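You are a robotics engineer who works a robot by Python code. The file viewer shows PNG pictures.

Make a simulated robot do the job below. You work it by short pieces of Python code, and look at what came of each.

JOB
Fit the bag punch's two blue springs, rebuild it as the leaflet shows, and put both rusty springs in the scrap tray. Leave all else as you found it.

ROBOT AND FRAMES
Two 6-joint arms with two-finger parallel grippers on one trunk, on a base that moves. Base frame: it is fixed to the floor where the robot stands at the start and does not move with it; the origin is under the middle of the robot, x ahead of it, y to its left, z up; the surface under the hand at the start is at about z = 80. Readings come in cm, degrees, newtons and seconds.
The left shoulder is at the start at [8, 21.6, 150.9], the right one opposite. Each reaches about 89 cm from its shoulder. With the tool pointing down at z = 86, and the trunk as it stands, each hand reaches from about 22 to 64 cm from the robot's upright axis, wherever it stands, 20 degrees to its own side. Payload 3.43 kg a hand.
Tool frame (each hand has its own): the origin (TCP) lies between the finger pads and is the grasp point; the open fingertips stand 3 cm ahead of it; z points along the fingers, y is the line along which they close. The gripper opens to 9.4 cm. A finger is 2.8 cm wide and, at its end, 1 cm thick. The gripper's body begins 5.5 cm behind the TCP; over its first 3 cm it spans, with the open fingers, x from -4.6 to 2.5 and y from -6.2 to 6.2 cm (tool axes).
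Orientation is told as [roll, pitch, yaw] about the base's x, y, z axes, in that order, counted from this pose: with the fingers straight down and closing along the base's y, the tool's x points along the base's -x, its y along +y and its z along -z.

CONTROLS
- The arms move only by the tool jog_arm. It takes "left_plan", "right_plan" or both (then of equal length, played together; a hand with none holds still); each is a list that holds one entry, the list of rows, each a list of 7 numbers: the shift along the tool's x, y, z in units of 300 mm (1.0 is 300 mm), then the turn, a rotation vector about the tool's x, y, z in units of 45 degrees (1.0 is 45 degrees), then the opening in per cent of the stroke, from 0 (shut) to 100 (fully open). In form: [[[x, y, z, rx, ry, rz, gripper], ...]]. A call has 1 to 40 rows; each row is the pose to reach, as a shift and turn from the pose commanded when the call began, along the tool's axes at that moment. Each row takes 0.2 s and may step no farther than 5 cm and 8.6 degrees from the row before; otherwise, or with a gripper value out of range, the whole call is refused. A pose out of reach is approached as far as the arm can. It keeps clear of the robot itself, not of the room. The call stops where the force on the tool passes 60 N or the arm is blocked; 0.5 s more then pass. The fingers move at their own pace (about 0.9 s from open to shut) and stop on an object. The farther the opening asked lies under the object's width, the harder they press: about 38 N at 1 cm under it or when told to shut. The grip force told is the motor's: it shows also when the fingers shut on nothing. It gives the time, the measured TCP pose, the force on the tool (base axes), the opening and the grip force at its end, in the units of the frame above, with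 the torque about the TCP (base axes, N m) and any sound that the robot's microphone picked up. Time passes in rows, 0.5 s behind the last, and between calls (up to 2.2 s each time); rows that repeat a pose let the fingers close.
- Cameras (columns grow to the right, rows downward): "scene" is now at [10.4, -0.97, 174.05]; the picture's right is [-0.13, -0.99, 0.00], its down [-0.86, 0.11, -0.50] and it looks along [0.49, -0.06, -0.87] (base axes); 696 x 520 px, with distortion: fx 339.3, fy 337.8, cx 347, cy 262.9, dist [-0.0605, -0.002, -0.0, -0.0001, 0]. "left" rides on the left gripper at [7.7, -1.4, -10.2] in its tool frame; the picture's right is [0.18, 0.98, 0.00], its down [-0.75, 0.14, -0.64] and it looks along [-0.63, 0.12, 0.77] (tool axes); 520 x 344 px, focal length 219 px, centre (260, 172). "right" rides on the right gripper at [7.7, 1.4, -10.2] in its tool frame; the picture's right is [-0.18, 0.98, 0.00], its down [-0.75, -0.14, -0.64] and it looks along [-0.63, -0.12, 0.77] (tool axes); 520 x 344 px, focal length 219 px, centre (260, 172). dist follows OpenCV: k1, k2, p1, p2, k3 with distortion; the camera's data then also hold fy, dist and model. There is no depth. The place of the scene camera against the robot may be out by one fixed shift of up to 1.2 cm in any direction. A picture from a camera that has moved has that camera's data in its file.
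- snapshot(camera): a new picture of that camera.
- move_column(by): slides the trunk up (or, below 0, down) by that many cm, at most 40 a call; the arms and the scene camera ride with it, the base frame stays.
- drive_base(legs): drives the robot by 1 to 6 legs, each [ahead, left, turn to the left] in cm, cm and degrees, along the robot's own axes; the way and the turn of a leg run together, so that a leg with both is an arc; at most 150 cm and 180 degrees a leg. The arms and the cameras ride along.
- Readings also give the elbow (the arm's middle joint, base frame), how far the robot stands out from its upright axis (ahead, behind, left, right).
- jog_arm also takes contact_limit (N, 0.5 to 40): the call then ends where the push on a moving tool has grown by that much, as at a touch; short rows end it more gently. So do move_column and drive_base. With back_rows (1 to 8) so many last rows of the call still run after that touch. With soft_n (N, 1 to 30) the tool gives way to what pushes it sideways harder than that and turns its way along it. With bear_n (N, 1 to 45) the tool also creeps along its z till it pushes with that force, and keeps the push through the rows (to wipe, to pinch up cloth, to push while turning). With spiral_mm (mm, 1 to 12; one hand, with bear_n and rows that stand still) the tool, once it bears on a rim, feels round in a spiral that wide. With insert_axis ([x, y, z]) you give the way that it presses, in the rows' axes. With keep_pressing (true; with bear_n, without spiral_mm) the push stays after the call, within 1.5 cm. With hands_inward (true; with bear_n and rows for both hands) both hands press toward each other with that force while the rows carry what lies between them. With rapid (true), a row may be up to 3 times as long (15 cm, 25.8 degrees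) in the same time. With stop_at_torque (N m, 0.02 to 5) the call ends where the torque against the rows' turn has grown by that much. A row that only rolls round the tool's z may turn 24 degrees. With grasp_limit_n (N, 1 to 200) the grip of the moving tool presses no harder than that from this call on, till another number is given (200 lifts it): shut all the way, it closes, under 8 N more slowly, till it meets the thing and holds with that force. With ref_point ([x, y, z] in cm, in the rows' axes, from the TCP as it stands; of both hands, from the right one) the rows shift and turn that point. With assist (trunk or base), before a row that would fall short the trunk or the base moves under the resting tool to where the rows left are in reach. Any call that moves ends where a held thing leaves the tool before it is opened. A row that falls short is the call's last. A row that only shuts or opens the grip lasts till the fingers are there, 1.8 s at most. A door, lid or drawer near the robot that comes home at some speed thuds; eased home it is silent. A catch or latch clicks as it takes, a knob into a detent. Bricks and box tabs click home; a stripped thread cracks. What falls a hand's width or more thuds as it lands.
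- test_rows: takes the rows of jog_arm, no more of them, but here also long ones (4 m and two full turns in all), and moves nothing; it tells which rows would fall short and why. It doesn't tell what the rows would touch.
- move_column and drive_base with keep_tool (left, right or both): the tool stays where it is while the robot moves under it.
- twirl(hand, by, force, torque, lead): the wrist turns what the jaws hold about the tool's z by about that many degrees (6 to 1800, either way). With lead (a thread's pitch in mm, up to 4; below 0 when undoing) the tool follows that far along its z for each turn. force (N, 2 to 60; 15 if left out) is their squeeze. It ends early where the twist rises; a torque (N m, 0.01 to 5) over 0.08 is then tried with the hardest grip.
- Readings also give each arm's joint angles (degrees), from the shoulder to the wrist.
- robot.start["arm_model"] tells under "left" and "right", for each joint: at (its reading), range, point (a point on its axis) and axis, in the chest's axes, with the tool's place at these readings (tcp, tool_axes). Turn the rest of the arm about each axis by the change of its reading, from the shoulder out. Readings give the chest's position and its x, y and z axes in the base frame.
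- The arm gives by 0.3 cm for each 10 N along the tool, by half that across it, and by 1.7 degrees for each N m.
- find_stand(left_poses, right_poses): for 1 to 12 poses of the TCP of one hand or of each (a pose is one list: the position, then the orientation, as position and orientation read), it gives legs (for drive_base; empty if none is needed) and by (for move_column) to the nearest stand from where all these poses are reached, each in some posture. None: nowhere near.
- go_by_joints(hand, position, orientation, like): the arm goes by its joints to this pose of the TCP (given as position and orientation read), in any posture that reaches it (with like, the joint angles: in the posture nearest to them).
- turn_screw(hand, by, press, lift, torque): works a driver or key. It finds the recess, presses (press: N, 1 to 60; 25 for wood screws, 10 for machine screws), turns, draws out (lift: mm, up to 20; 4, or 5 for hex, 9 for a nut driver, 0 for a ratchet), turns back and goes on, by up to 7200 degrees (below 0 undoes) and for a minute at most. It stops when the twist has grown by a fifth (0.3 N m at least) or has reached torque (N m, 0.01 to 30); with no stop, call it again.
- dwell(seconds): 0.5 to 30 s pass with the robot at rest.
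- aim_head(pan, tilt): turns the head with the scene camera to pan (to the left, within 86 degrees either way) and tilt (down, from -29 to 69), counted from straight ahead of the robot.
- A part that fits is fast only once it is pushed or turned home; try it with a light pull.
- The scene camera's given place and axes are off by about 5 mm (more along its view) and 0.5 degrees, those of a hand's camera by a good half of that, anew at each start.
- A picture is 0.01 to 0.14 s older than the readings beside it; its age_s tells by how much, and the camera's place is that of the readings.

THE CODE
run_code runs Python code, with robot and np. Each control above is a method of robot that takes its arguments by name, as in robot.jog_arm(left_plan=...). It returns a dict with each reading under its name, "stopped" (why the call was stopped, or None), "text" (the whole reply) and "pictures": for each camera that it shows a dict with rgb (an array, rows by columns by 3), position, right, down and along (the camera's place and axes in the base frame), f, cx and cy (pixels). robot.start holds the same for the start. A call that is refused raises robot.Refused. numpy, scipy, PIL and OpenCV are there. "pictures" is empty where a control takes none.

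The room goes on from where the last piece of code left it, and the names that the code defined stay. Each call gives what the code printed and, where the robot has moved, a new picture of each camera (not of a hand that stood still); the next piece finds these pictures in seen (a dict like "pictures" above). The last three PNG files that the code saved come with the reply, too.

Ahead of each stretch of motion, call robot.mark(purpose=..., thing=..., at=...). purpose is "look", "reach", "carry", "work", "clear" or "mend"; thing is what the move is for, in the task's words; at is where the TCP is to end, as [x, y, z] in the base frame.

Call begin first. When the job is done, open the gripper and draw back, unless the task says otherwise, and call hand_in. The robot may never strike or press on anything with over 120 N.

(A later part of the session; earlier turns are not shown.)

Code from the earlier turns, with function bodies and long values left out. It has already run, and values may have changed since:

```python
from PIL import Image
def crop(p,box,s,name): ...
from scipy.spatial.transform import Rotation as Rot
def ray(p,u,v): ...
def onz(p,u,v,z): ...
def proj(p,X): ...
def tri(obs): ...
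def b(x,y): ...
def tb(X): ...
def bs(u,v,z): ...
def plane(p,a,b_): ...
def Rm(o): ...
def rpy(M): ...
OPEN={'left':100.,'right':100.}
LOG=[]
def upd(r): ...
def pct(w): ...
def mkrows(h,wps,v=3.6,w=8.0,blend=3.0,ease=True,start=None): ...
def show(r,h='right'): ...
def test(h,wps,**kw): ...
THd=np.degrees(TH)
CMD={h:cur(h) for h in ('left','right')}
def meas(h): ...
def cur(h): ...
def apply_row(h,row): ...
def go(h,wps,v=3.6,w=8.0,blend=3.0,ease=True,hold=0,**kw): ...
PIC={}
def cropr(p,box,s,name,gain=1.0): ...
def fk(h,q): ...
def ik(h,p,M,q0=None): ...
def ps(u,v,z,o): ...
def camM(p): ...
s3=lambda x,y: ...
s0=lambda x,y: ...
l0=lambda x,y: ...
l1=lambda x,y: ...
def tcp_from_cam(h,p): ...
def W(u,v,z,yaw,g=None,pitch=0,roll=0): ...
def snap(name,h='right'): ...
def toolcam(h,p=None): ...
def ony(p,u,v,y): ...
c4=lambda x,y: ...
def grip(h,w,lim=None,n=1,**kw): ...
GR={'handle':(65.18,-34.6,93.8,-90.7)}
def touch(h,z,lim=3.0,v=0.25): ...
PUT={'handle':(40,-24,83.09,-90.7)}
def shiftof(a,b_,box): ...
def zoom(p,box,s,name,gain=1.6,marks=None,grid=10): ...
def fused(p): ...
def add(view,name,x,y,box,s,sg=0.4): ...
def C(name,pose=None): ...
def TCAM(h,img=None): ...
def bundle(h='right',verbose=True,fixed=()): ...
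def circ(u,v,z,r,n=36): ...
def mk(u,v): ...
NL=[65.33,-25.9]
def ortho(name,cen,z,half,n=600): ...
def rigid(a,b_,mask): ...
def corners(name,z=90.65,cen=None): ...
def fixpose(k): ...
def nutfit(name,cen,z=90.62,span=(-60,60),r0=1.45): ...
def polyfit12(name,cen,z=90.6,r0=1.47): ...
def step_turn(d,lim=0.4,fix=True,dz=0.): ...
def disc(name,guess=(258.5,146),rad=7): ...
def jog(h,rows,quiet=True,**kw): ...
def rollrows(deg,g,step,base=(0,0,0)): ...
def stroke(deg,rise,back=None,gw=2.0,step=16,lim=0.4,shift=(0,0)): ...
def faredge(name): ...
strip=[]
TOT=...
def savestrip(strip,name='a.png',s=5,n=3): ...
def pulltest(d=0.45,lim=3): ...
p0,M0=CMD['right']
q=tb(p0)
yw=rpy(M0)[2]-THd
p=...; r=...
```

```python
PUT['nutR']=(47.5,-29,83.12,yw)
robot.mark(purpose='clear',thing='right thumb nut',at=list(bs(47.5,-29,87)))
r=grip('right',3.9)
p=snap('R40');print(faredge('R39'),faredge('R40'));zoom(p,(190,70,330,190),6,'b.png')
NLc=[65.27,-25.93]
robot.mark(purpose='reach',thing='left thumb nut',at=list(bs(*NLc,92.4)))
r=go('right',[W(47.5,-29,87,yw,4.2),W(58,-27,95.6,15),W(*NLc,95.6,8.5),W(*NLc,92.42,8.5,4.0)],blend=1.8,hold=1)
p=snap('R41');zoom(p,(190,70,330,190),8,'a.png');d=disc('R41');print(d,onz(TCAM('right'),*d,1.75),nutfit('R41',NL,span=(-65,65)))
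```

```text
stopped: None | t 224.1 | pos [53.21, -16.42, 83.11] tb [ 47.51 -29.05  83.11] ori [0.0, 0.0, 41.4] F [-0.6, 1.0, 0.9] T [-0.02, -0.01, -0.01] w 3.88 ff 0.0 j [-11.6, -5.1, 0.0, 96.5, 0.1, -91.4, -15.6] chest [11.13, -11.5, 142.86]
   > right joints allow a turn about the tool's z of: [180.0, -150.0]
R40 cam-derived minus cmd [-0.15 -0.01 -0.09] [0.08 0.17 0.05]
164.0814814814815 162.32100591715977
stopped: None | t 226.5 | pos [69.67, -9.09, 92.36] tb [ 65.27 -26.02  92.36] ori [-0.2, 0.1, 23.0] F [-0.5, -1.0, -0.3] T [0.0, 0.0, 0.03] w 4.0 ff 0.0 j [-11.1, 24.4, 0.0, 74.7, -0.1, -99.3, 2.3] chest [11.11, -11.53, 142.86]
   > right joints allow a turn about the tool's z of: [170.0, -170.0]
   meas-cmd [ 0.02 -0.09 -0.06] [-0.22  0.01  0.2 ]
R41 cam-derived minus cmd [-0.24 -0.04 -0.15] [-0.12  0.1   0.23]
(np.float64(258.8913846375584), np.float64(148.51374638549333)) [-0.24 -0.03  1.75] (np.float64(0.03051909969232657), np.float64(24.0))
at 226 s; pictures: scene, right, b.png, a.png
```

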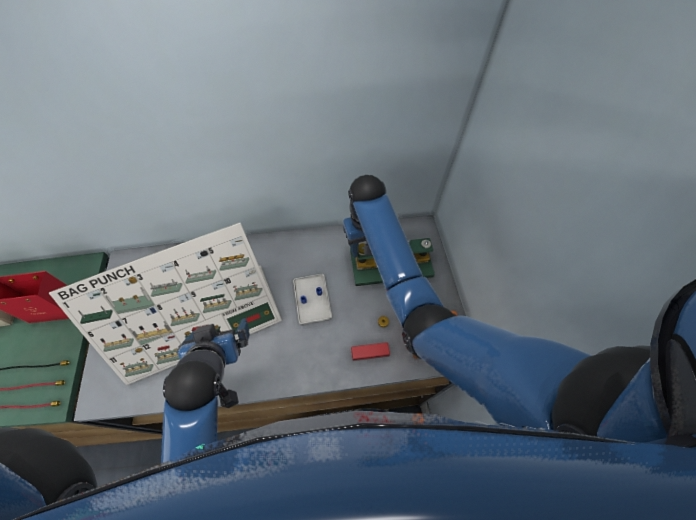

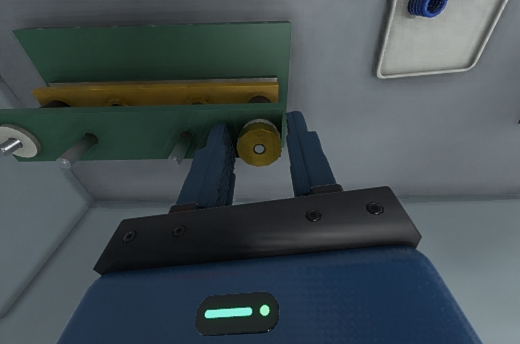

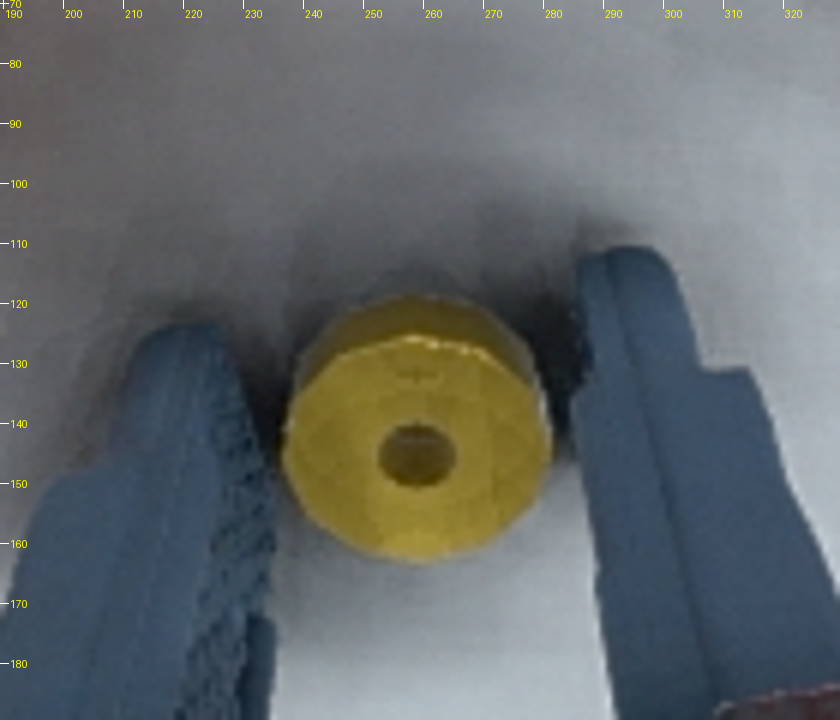

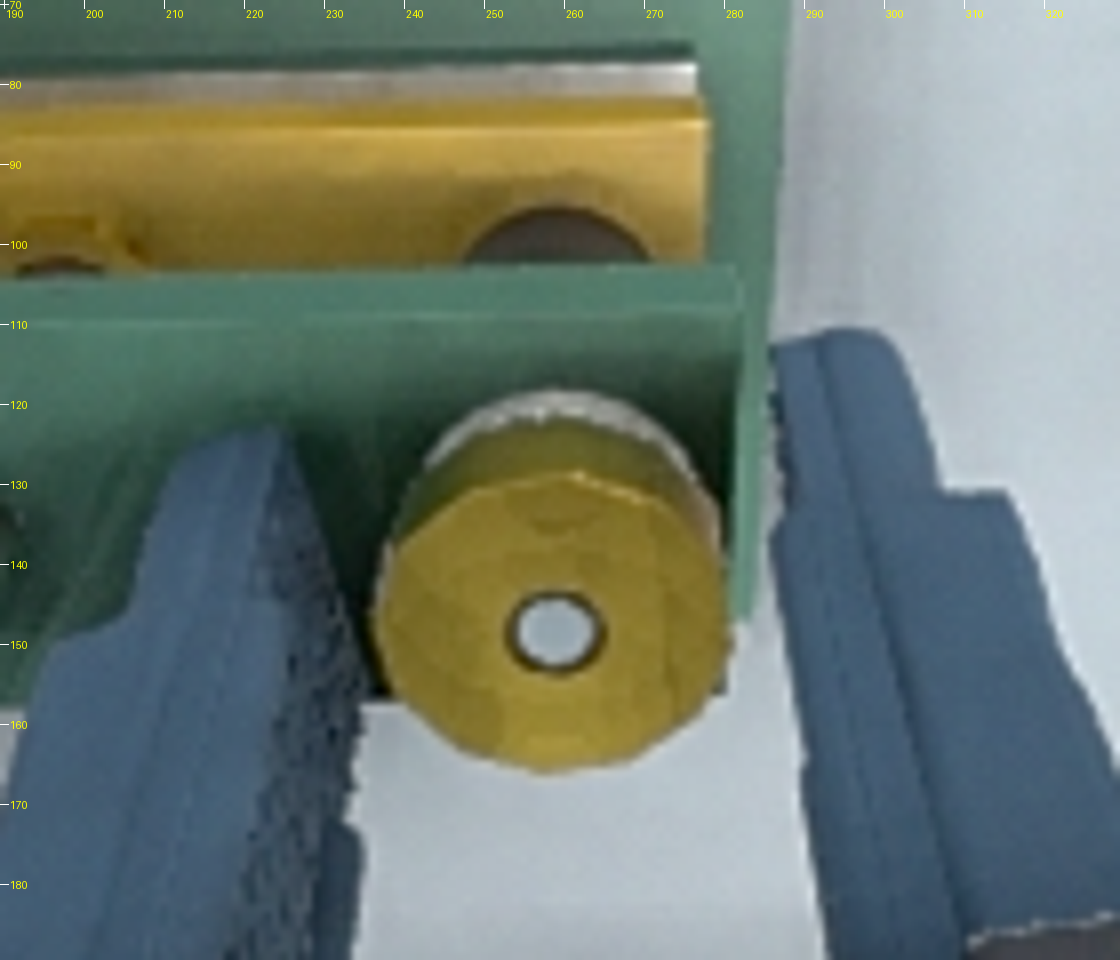

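```python
robot.mark(purpose='work',thing='left thumb nut',at=list(bs(*NLc,92.4)))
dx,dy=-0.17/30,-0.03/30
rows=[[dx,dy,0,0,0,0,pct(4.0)]]+[[dx,dy,0,0,0,0,0]]*4+[[dx,dy,0,0,0,-(1.5*i)/45,0] for i in range(1,9)]
r=jog('right',rows,quiet=False)
p=snap('R42');zoom(p,(190,70,330,190),8,'a.png');print(disc('R42'))
zoom(PIC['R41'],(0,110,60,175),14,'b.png')
```

```text
stopped: None | t 229.9 | pos [69.78, -9.1, 92.21] tb [ 65.37 -26.05  92.21] ori [-0.1, 0.0, 34.9] F [-0.3, -1.3, 0.0] T [0.13, 0.09, -0.03] w 2.81 ff 38.2 j [-11.1, 24.7, 0.0, 74.3, -0.1, -98.9, -9.5] chest [11.17, -11.51, 142.86]
   > right joints allow a turn about the tool's z of: [180.0, -160.0]
R42 cam-derived minus cmd [-0.24  0.15 -0.09] [-0.12  0.06  0.13]
(np.float64(258.1939779457606), np.float64(145.66721867206982))
at 230 s; pictures: scene, right, a.png, b.png
```

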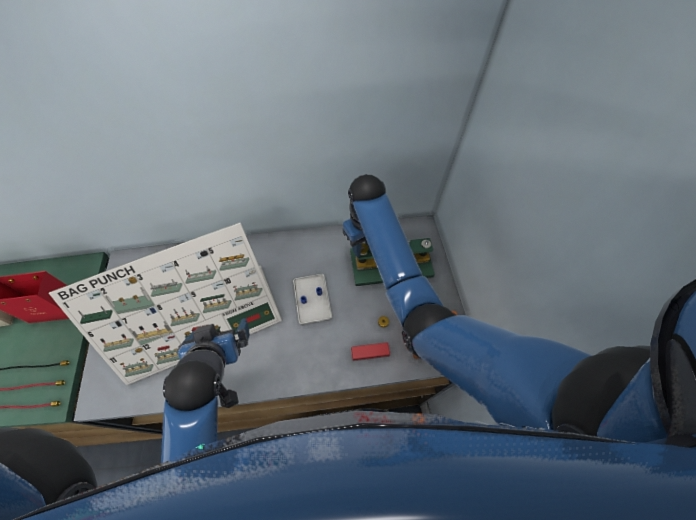

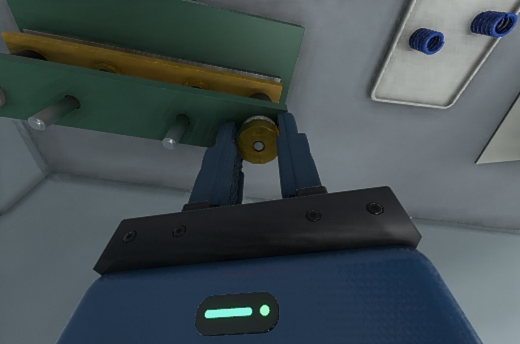

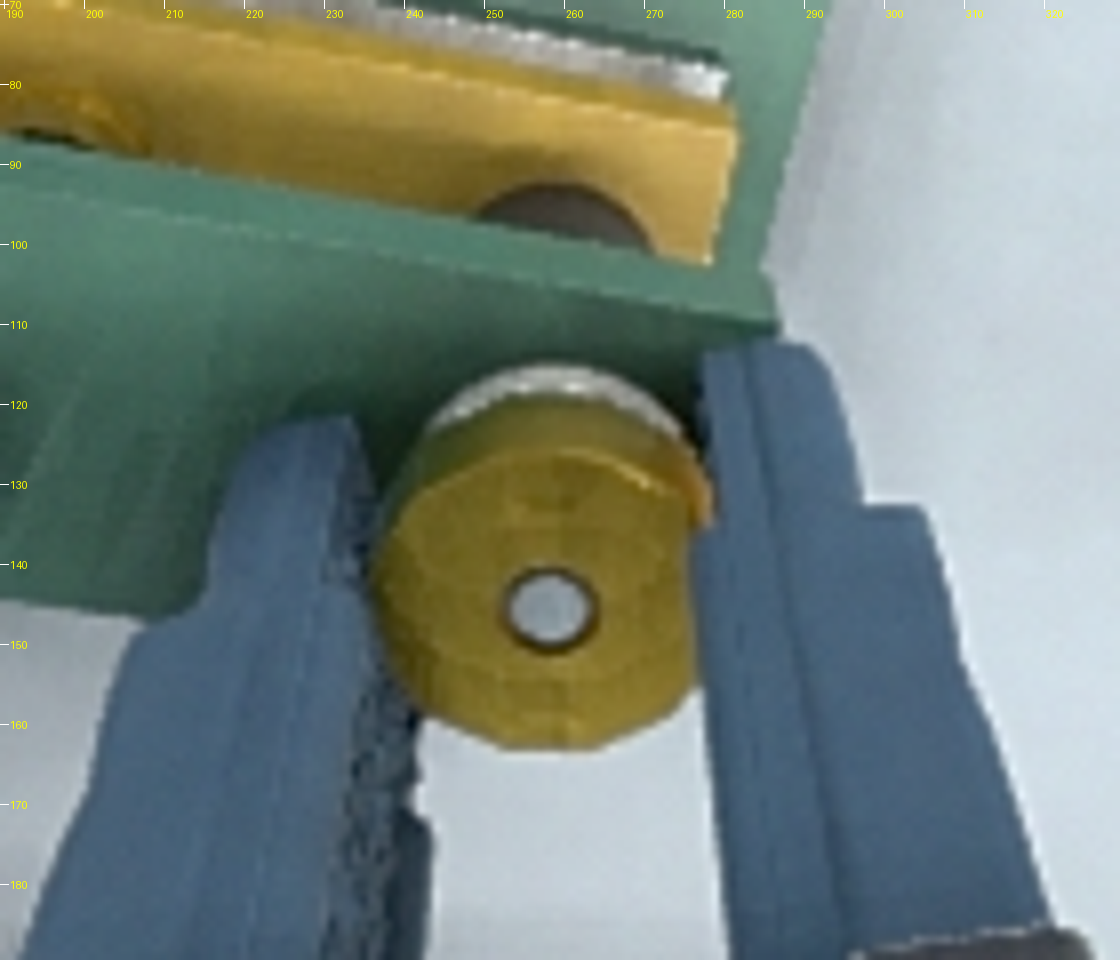

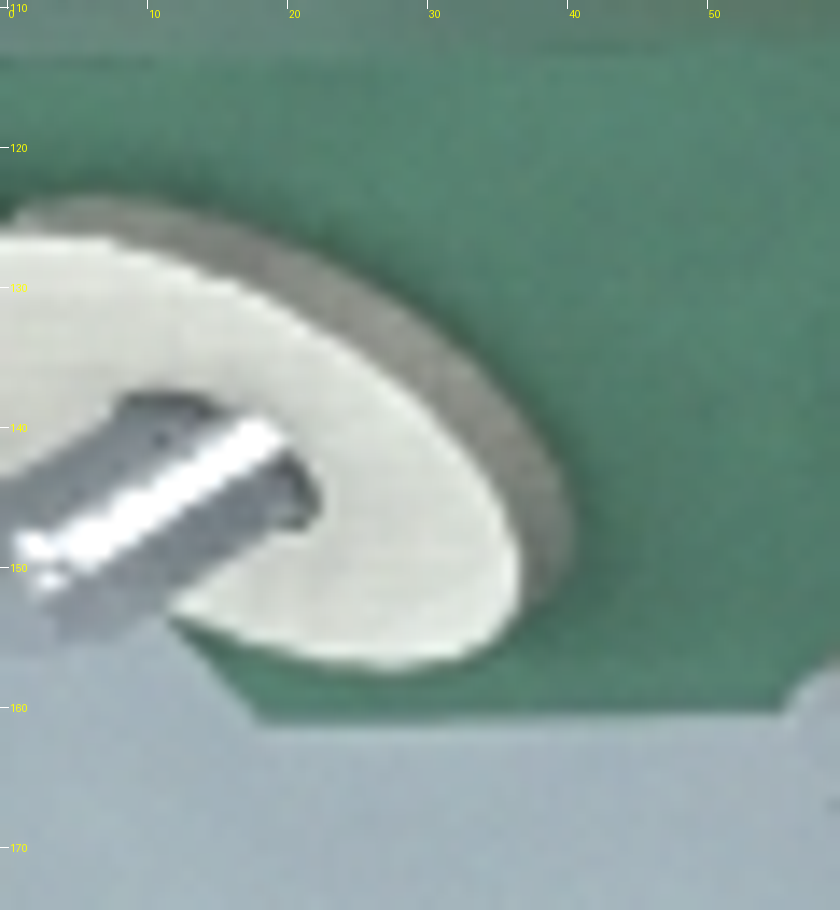

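```python
g=pct(3.9)
jog('right',[[0,0,0,0,0,0,g],[0,0,-0.15/30,0,0,-6/45,g],[0,0,-0.15/30,0,0,-12/45,g],[0,0,-0.15/30,0,0,-17/45,g]],quiet=False)
p=snap('R43');d=disc('R43');off=onz(TCAM('right'),*d,1.85);print(d,off);zoom(p,(220,100,300,175),10,'a.png')
jog('right',[[0,0,0,0,0,0,0]],quiet=False)
for i in range(7):
    r=jog('right',[[0,0,0,0,0,-0.4/45,0]])
    print(i,'cmd',(rpy(CMD['right'][1])[2]).round(2),'j7',r['right_joint angles'][6],'ori',r['right_orientation'],'F',r['right_ft_force'],'T',r['right_torque'],'w',r['right_grip_width'])
p=snap('R44');zoom(p,(220,100,300,175),10,'b.png')
```

```text
stopped: None | t 231.5 | pos [69.77, -8.94, 92.42] tb [ 65.4  -25.9   92.42] ori [-0.1, -0.1, 52.0] F [0.5, -0.2, 0.4] T [0.0, 0.01, 0.03] w 3.93 ff 0.1 j [-11.1, 24.6, 0.0, 74.8, 0.0, -99.3, -26.7] chest [11.14, -11.51, 142.86]
   > right joints allow a turn about the tool's z of: [190.0, -140.0]
R43 cam-derived minus cmd [-0.02 -0.04 -0.09] [-0.09 -0.18  0.14]
(np.float64(258.79754206621595), np.float64(143.92068916417486)) [0.05 0.02 1.85]
stopped: None | t 232.3 | pos [69.76, -8.91, 92.38] tb [ 65.4  -25.86  92.38] ori [0.0, 0.0, 52.0] F [-2.2, 0.5, -0.2] T [-0.02, -0.07, 0.01] w 2.73 ff 37.6 j [-11.1, 24.7, 0.0, 74.6, 0.0, -99.3, -26.7] chest [11.12, -11.49, 142.86]
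   > right joints allow a turn about the tool's z of: [190.0, -140.0]
0 cmd 52.2 j7 -26.7 ori [0.0, 0.0, 52.0] F [-1.9, 2.4, 0.0] T [0.19, 0.18, -0.19] w 2.73
1 cmd 52.6 j7 -26.8 ori [0.0, -0.1, 52.1] F [-0.2, 2.5, 0.1] T [0.06, 0.13, -0.52] w 2.73
2 cmd 53.0 j7 -27.1 ori [0.0, -0.1, 52.3] F [-0.8, 3.1, -0.5] T [0.02, 0.09, -0.58] w 2.73
3 cmd 53.4 j7 -27.3 ori [0.1, -0.1, 52.6] F [-1.1, 3.3, 0.6] T [-0.02, -0.24, -0.49] w 2.73
4 cmd 53.8 j7 -27.7 ori [0.3, -0.1, 53.0] F [-1.1, 3.2, 0.0] T [0.01, -0.01, -0.57] w 2.73
5 cmd 54.2 j7 -28.3 ori [0.1, 0.1, 53.6] F [-1.0, 3.2, -0.5] T [-0.01, 0.05, -0.4] w 2.76
6 cmd 54.6 j7 -28.5 ori [0.1, 0.1, 53.8] F [-2.0, 2.6, 0.8] T [-0.01, -0.26, -0.49] w 2.76
R44 cam-derived minus cmd [-0.25 -0.01 -0.15] [-0.07  0.19 -0.88]
at 235 s; pictures: scene, right, a.png, b.png
```

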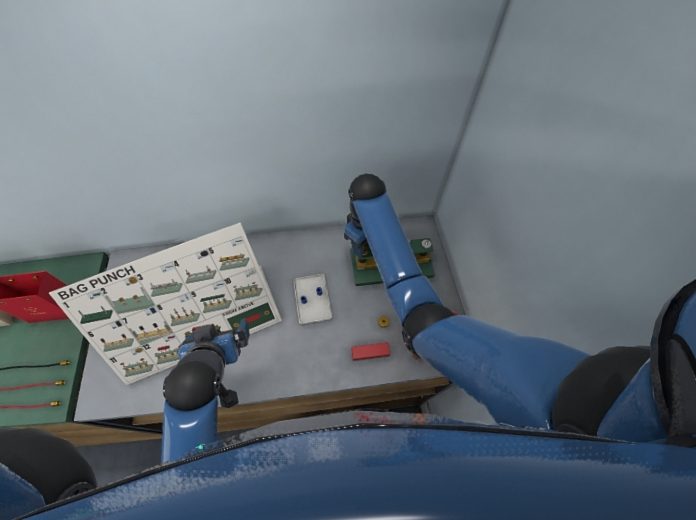

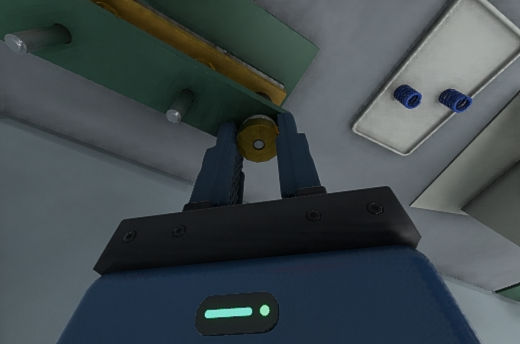

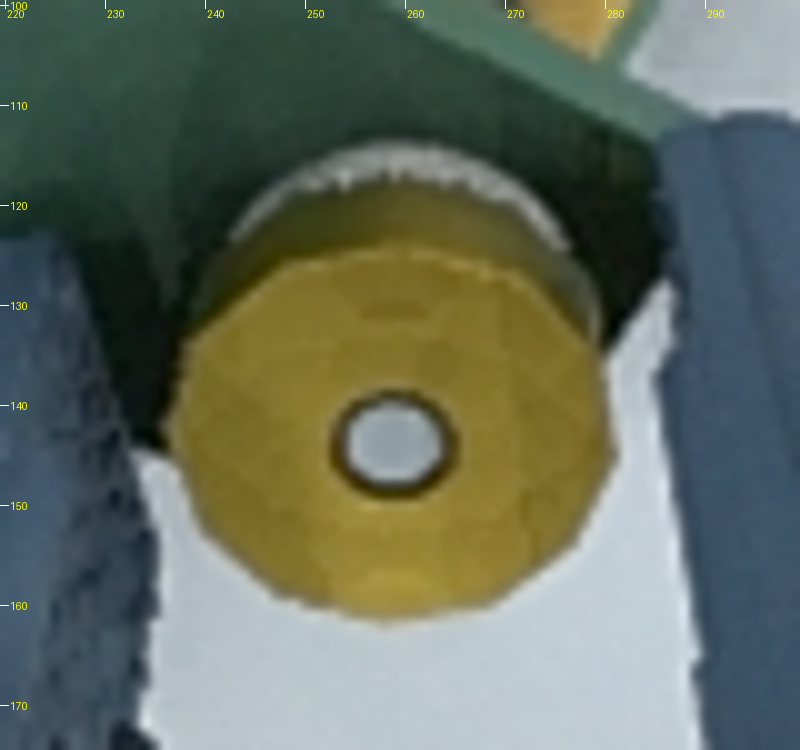

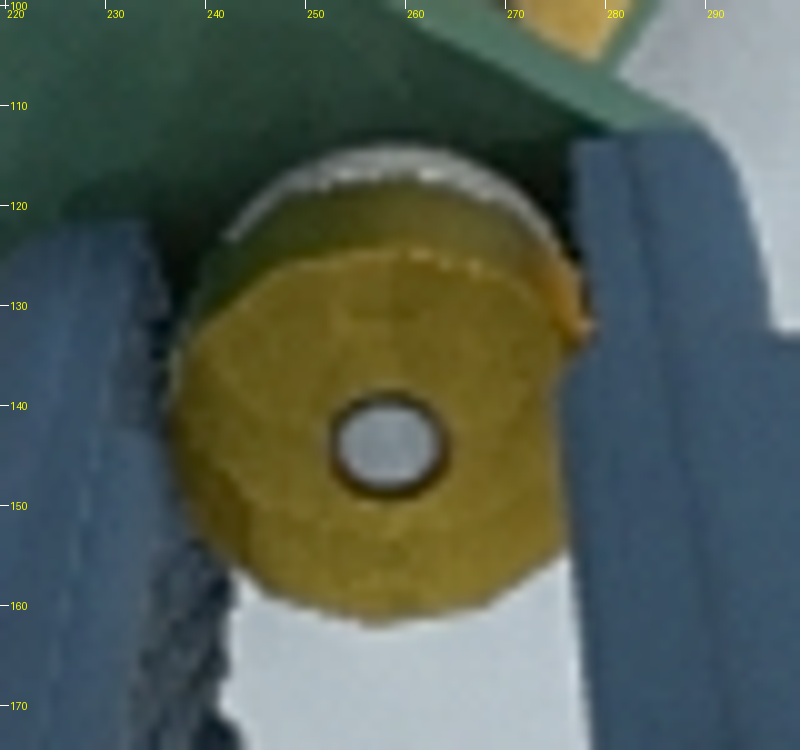

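```python
rows=[[0,0,0,0,0,-a/45,0] for a in (20,43,66,74)]
r=upd(robot.jog_arm(right_plan=[rows],stop_at_torque=1.3));LOG.append(r);show(r)
if r['stopped'] is None: apply_row('right',rows[-1])
p=snap('R45');zoom(p,(220,100,300,175),10,'a.png');print(disc('R45'))
```

```text
stopped: None | t 236.5 | pos [69.61, -8.93, 92.53] tb [ 65.25 -25.85  92.53] ori [0.3, 0.0, 128.2] F [-4.1, 1.0, 0.5] T [-0.18, 0.18, -0.47] w 2.71 ff 38.2 j [-11.2, 24.8, 0.0, 74.6, -0.1, -99.7, -102.8] chest [11.09, -11.58, 142.99]
   > right joints allow a turn about the tool's z of: [270.0, -60.0]
R45 cam-derived minus cmd [-0.27 -0.08 -0.03] [-0.3   0.27 -0.46]
(np.float64(258.3002592505303), np.float64(143.91367600111414))
at 236 s; pictures: scene, right, a.png
```

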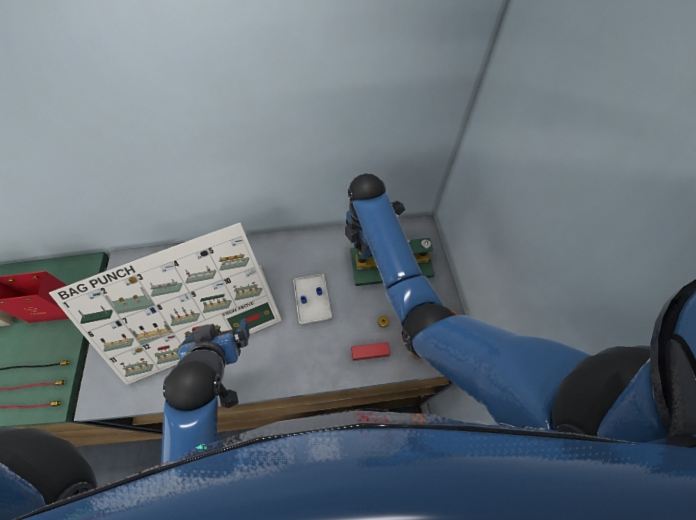

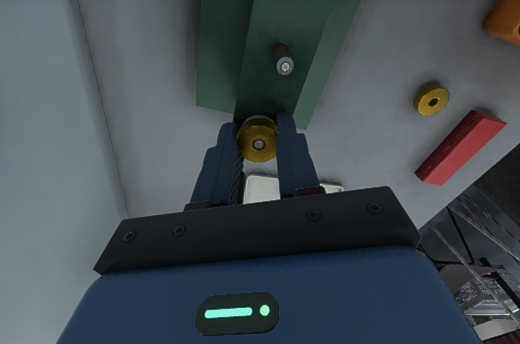

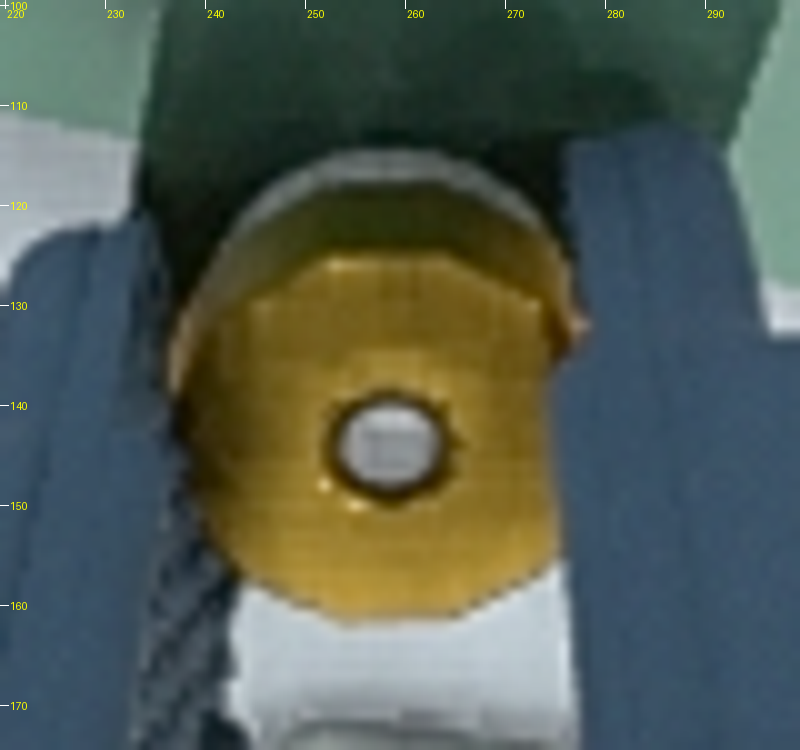

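```python
def nutang(name,cen,z=90.6,show=None):
    """corner angle in bench axes from the whole visible outline, by template match against R43"""
    return ortho(name,cen,z,2.0,400)
def centre(name,z=90.55):
    return tb(onz(C(name),*disc(name),z))[:2]
ims=[]
for k in ('R10','R43','R44','R45'):
    im=polyfit12(k,centre(k),90.55);ims.append(im)
Image.fromarray(np.vstack([np.hstack(ims[:2]),np.hstack(ims[2:])])).save('a.png')
zoom(PIC['R45'],(405,70,465,130),14,'b.png')
```

```text
at 236 s; pictures: a.png, b.png
```

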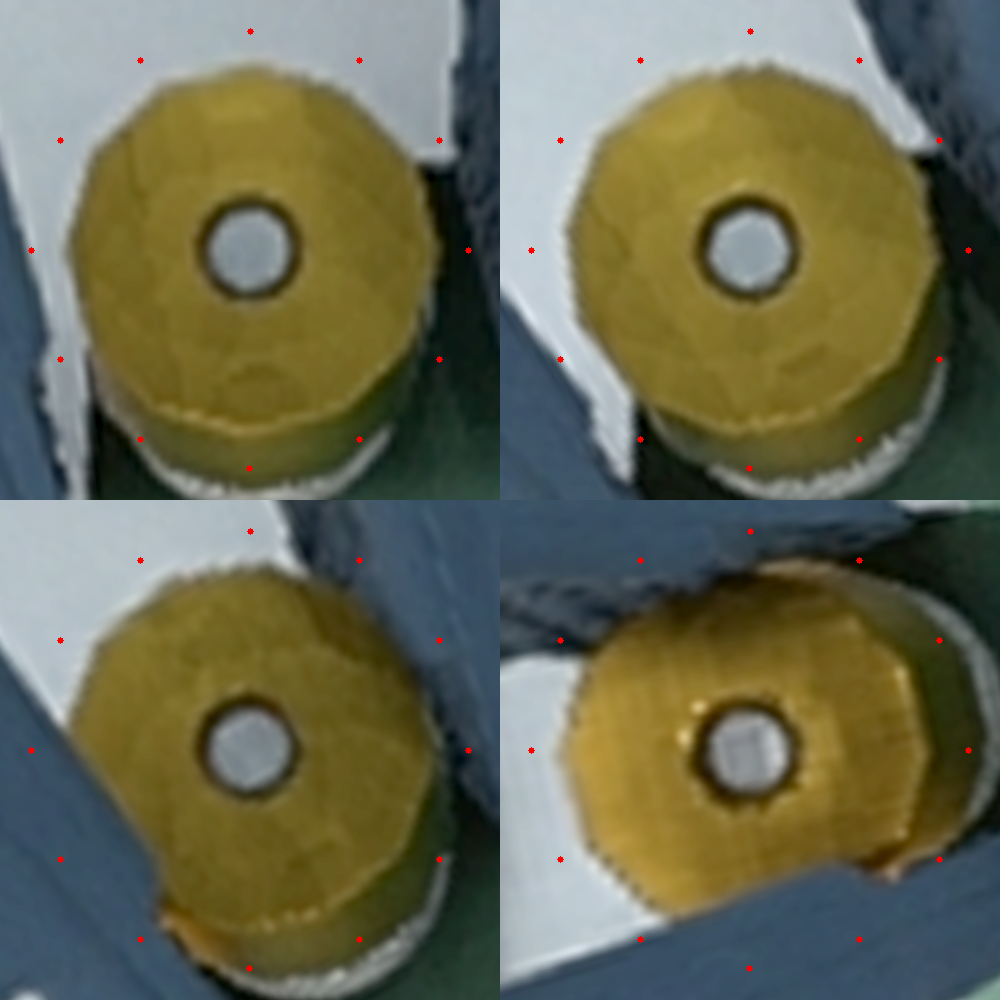

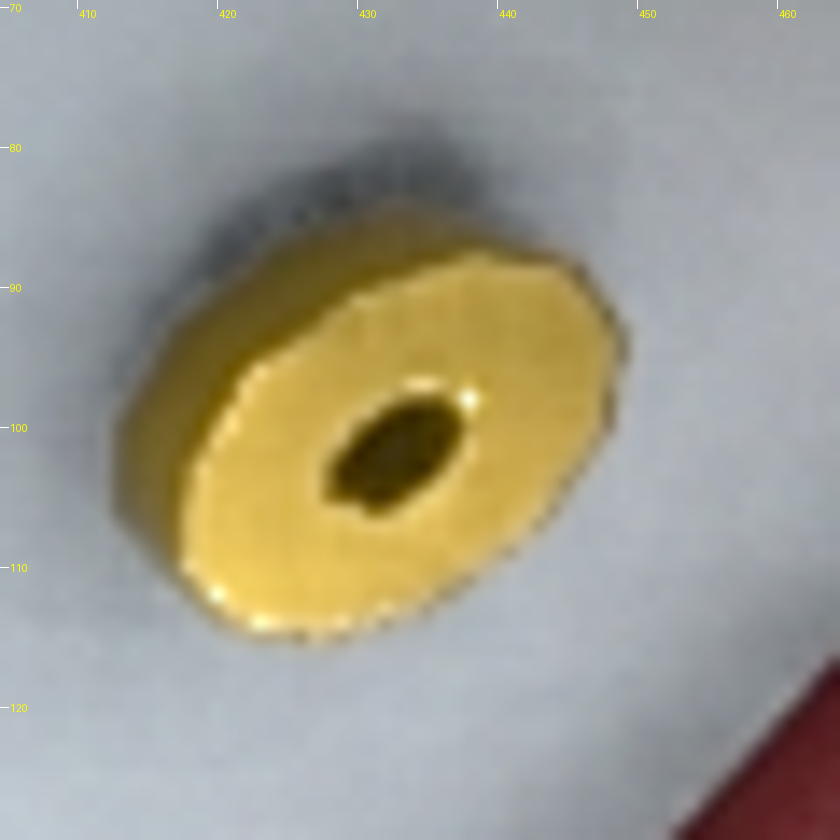

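```python
r=stroke(255,-0.05,back=250,gw=0,step=23.5,lim=1.3,shift=(-0.03,0))
p=snap('R46');zoom(p,(220,100,300,175),10,'a.png');print(disc('R46'))
Image.fromarray(polyfit12('R46',centre('R46'),90.55)).resize((800,800)).save('b.png')
```

```text
t 243.5 z 92.39 cmd z 92.52 yaw 119.5 F [-0.8, -4.2, 0.6] T [0.16, -0.24, -0.02] w 2.7 ff 38.4 []
R46 cam-derived minus cmd [-0.09 -0.26  0.05] [-0.13 -0.2   0.15]
(np.float64(259.0693204097831), np.float64(147.02977182294595))
at 244 s; pictures: scene, right, a.png, b.png
```

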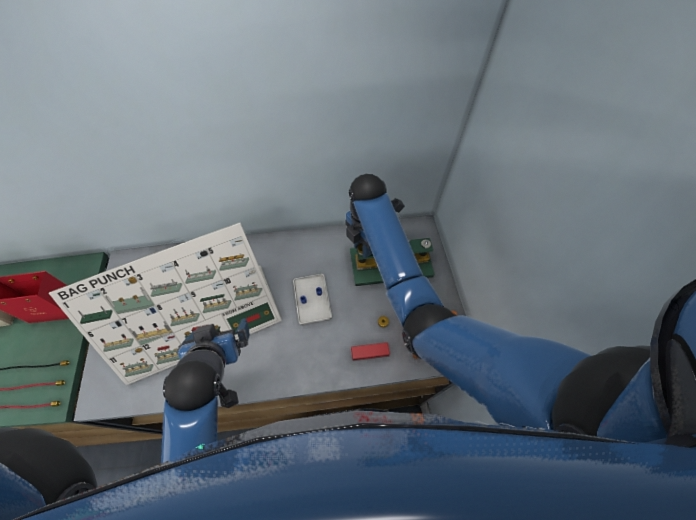

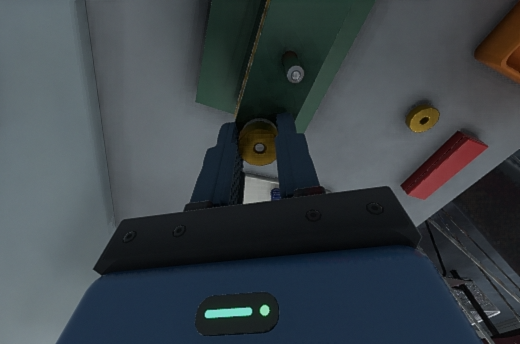

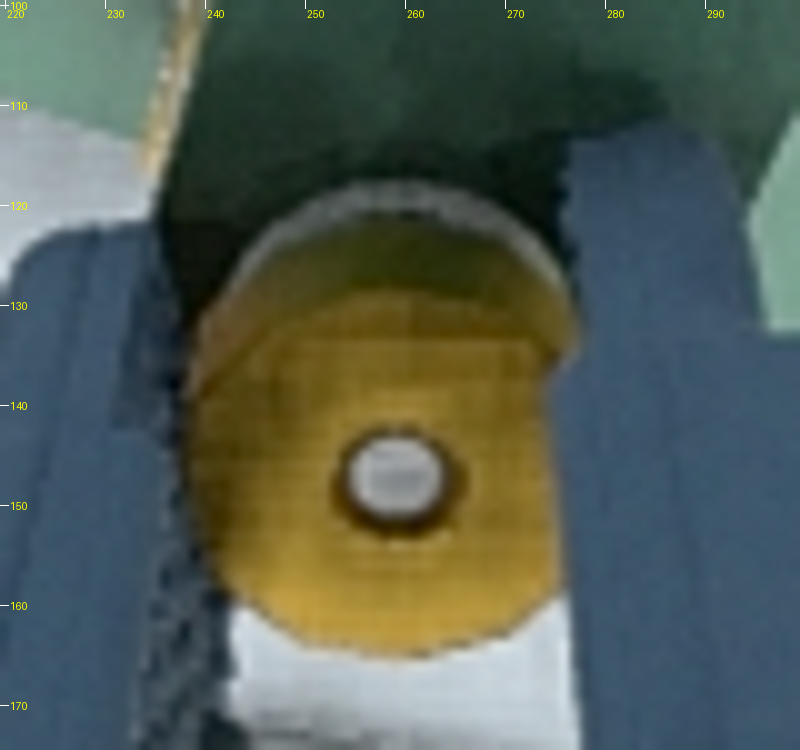

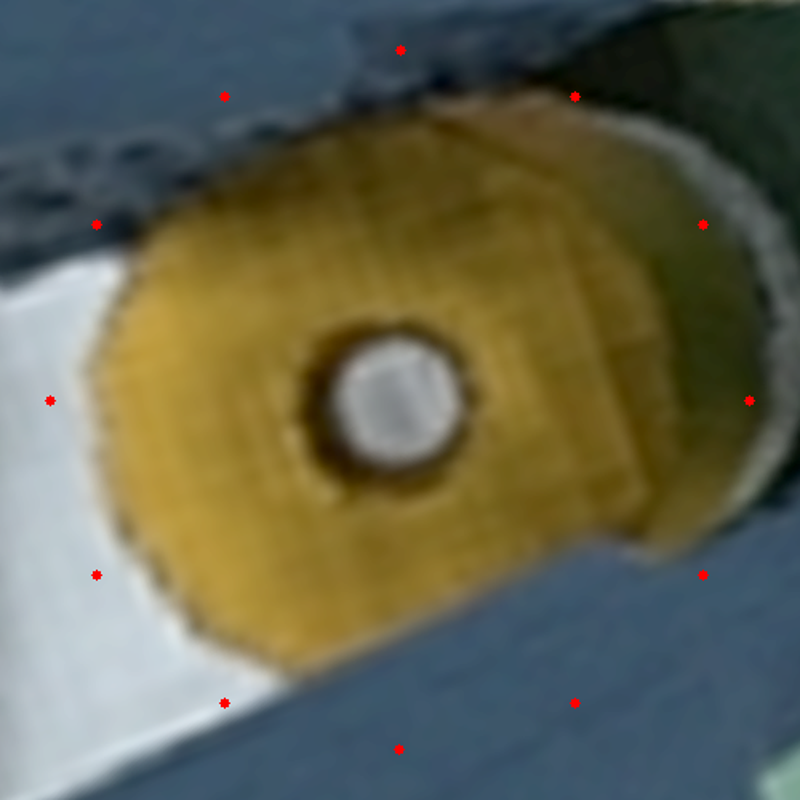

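```python
TOTL=255;strip=[]
for i in range(5):
    r=stroke(270,0.098+(0.06 if i==0 else 0),gw=2.0,step=18,lim=0.45,shift=(0,-0.02) if i==0 else (0,0));TOTL+=270
    k='R47%d'%i;p=snap(k);strip.append(p['rgb'][100:175,220:300]);print('TOT',TOTL,round(faredge(k),2))
    if r['stopped'] or abs(r['right_torque'][2])>0.15: break
else:
    r=pulltest()
    p=snap('R48');strip.append(p['rgb'][100:175,220:300])
savestrip(strip)
```

```text
t 252.9 z 92.64 cmd z 92.68 yaw 119.5 F [0.2, -2.7, 0.7] T [-0.01, 0.01, -0.04] w 2.72 ff 23.0 []
R470 cam-derived minus cmd [-0.14 -0.02  0.  ] [-0.26 -0.23  0.28]
TOT 525 163.89
t 260.8 z 92.68 cmd z 92.78 yaw 119.8 F [-0.5, -2.2, 0.9] T [-0.01, -0.02, -0.04] w 2.72 ff 23.1 []
R471 cam-derived minus cmd [-0.07 -0.07 -0.07] [-0.11  0.06  0.28]
TOT 795 164.03
t 268.9 z 92.93 cmd z 92.87 yaw 119.8 F [-1.0, -2.6, 2.4] T [0.1, -0.24, -0.02] w 2.73 ff 23.1 []
R472 cam-derived minus cmd [-0.09 -0.06  0.02] [-0.2  -0.05  0.52]
TOT 1065 163.27
t 277.5 z 92.97 cmd z 92.97 yaw 119.6 F [0.3, -4.7, 2.6] T [-0.02, 0.07, -0.03] w 2.73 ff 23.3 []
R473 cam-derived minus cmd [ 0.04 -0.18  0.06] [-0.26 -0.08  0.27]
TOT 1335 163.93
t 285.9 z 92.93 cmd z 93.07 yaw 119.6 F [-0.5, -1.1, 0.0] T [-0.08, 0.06, 0.01] w 2.76 ff 23.0 []
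R474 cam-derived minus cmd [-0.07 -0.08 -0.12] [-0.11  0.25  0.28]
TOT 1605 164.55
pull: held 93.39 [0.3, -3.5, -1.6] stopped in row 3 (right hand): the force
R48 cam-derived minus cmd [-0.04 -0.03  0.21] [-0.31  0.11  0.58]
at 287 s; pictures: scene, right, a.png
```

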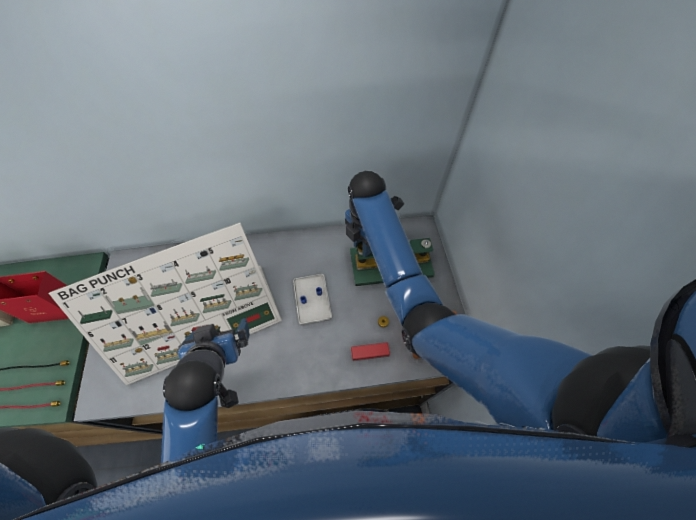

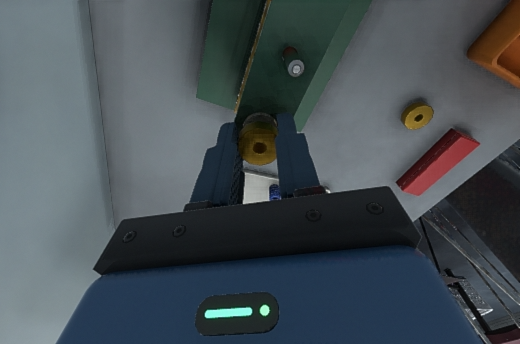

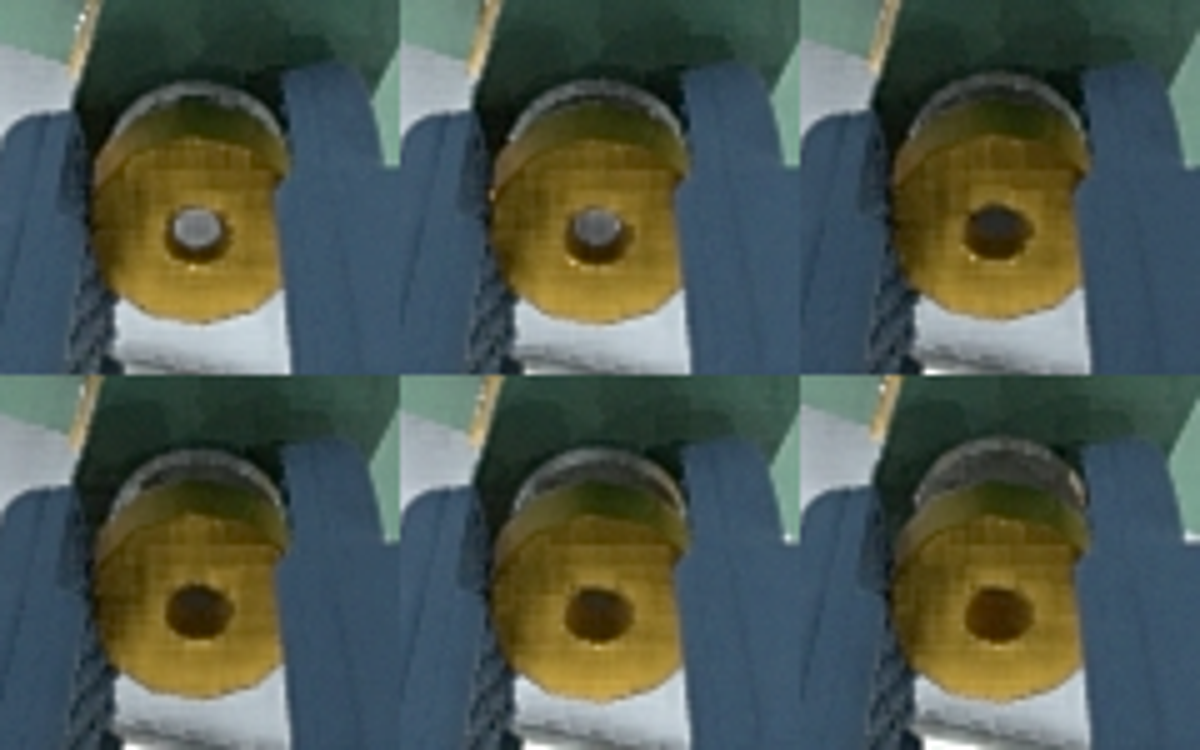

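```python
p0,M0=CMD['right'];CMD['right']=(np.array([p0[0],p0[1],93.37]),M0);q=tb(p0+[0,-0.05,0]);yw=rpy(M0)[2]-THd;print(q,rpy(M0),yw)
GR['nutL']=(q[0],q[1],93.07,yw)
robot.mark(purpose='carry',thing='left thumb nut',at=list(bs(53.5,-19.5,83.2)))
r=go('right',[W(q[0],q[1],94.8,yw)],v=0.5,ease=False,contact_limit=7)
if r['stopped'] is None:
    r=go('right',[W(q[0],q[1],96,yw),W(53.5,-19.5,91,yw),W(53.5,-19.5,83.8,yw)],blend=2)
    r=touch('right',82.8,lim=2.5,v=0.2)
    p=snap('R49');zoom(p,(190,70,330,190),6,'a.png');print(faredge('R49'))
```

```text
[ 65.4  -25.99  93.07] [  0.    0.  133.6] 119.30000000000003
stopped: None | t 288.4 | pos [69.75, -8.91, 94.75] tb [ 65.39 -25.86  94.75] ori [0.2, 0.1, 134.1] F [0.0, 0.5, -0.9] T [-0.01, -0.02, -0.02] w 2.76 ff 22.5 j [-11.2, 25.1, 0.0, 78.0, -0.1, -103.4, -108.8] chest [11.2, -11.58, 142.84]
   > right joints allow a turn about the tool's z of: [280.0, -60.0]
   meas-cmd [-0.04  0.13 -0.05] [-0.21  0.07  0.5 ]
stopped: None | t 290.3 | pos [56.58, -5.71, 83.78] tb [ 53.42 -19.51  83.78] ori [0.2, 0.1, 134.1] F [-0.3, 0.2, -0.7] T [-0.02, 0.02, 0.0] w 2.76 ff 22.7 j [-23.3, 8.7, 0.0, 82.0, 0.0, -91.0, -96.6] chest [11.12, -11.54, 142.8]
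   > right joints allow a turn about the tool's z of: [260.0, -70.0]
   meas-cmd [-0.08 -0.03 -0.02] [-0.21  0.07  0.5 ]
stopped: stopped in row 6 (right hand): the force on the tool changed by as much as was asked; the commanded pose now lies on the row's line, as far along as the tool got | t 292.1 | pos [56.55, -5.56, 83.07] tb [ 53.42 -19.36  83.07] ori [0.2, 0.1, 134.1] F [0.0, 1.3, 0.1] T [0.04, -0.01, 0.0] w 2.76 ff 23.3 j [-23.2, 8.9, 0.0, 80.4, -0.1, -89.5, -96.6] chest [11.11, -11.54, 142.8]
   > right joints allow a turn about the tool's z of: [260.0, -70.0]
   > stopped in row 6 (right hand): the force on the tool changed by as much as was asked; the commanded pose now lies on the row's line, as far along as the tool got
   cmd [ 53.5  -19.5   83.08] meas-cmd [-0.11  0.12 -0.01]
R49 cam-derived minus cmd [-0.11  0.   -0.09] [-0.22  0.14  0.44]
164.73427471116815
at 292 s; pictures: scene, right, a.png
```

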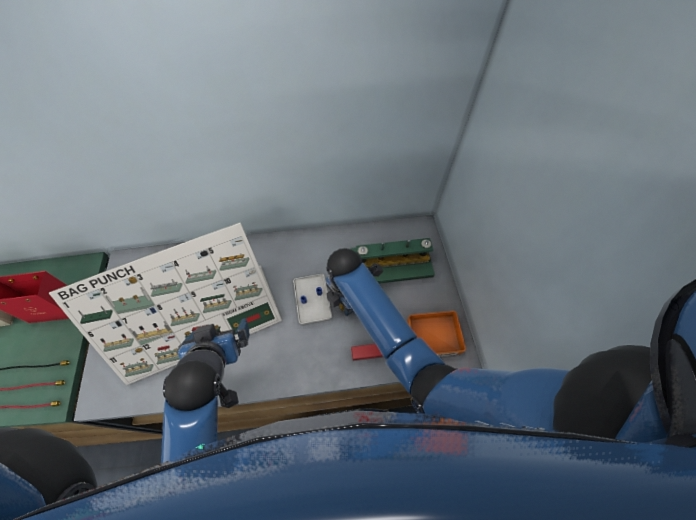

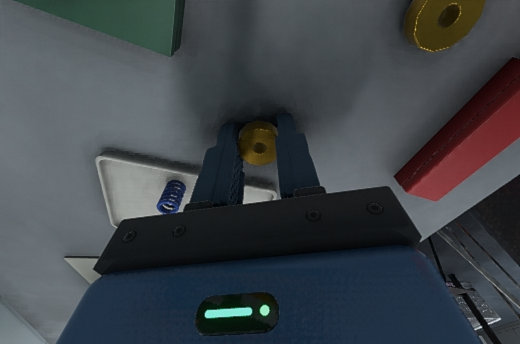

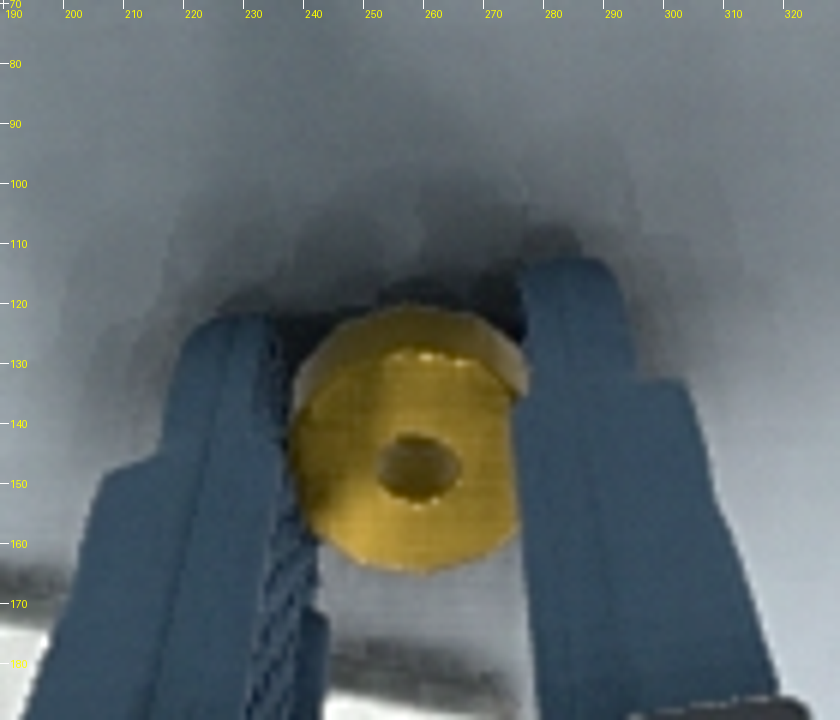

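```python
PUT['nutL']=(53.5,-19.5,83.08,yw+0.3)
p0,M0=CMD['right'];CMD['right']=(p0,Rot.from_euler('z',0.3,degrees=True).as_matrix()@M0)
robot.mark(purpose='clear',thing='left thumb nut',at=list(bs(53.5,-19.5,87)))
r=grip('right',3.9);p=snap('R50');print(faredge('R50'))
SL=[65.35,-25.92];SR=[65.06,-43.57]
robot.mark(purpose='reach',thing='left washer',at=list(bs(*SL,91.85)))
r=go('right',[W(53.5,-19.5,88,119.6,3.9),W(59.5,-23,95.5,100),W(*SL,95.3,90),W(*SL,92.4,90,3.6)],blend=1.6)
p=snap('R51');zoom(p,(200,90,320,180),9,'a.png');print(disc('R51'),onz(TCAM('right'),*disc('R51'),1.8))
```

```text
stopped: None | t 292.9 | pos [56.61, -5.7, 83.15] tb [ 53.45 -19.51  83.15] ori [0.2, 0.1, 134.1] F [-0.8, -0.8, 0.6] T [0.0, 0.02, -0.01] w 3.86 ff 0.0 j [-23.3, 8.7, 0.0, 80.6, -0.1, -89.5, -96.6] chest [11.11, -11.54, 142.8]
   > right joints allow a turn about the tool's z of: [260.0, -70.0]
R50 cam-derived minus cmd [-0.3   0.01 -0.11] [-0.19  0.1   0.19]
163.15647226173542
stopped: None | t 295.3 | pos [69.56, -9.04, 92.35] tb [ 65.17 -25.94  92.35] ori [0.3, -0.1, 104.2] F [-0.3, -0.3, 0.2] T [-0.02, -0.01, 0.01] w 3.64 ff 0.0 j [-11.0, 24.5, 0.0, 74.6, 0.0, -99.4, -79.0] chest [11.15, -11.53, 142.8]
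   > right joints allow a turn about the tool's z of: [250.0, -90.0]
   meas-cmd [-0.17 -0.06 -0.05] [ 0.02  0.32 -0.1 ]
R51 cam-derived minus cmd [-0.18 -0.19 -0.05] [-0.08  0.28 -0.14]
(np.float64(264.51967441532327), np.float64(156.81478711771138)) [-1.01  0.21  1.8 ]
at 295 s; pictures: scene, right, a.png
```

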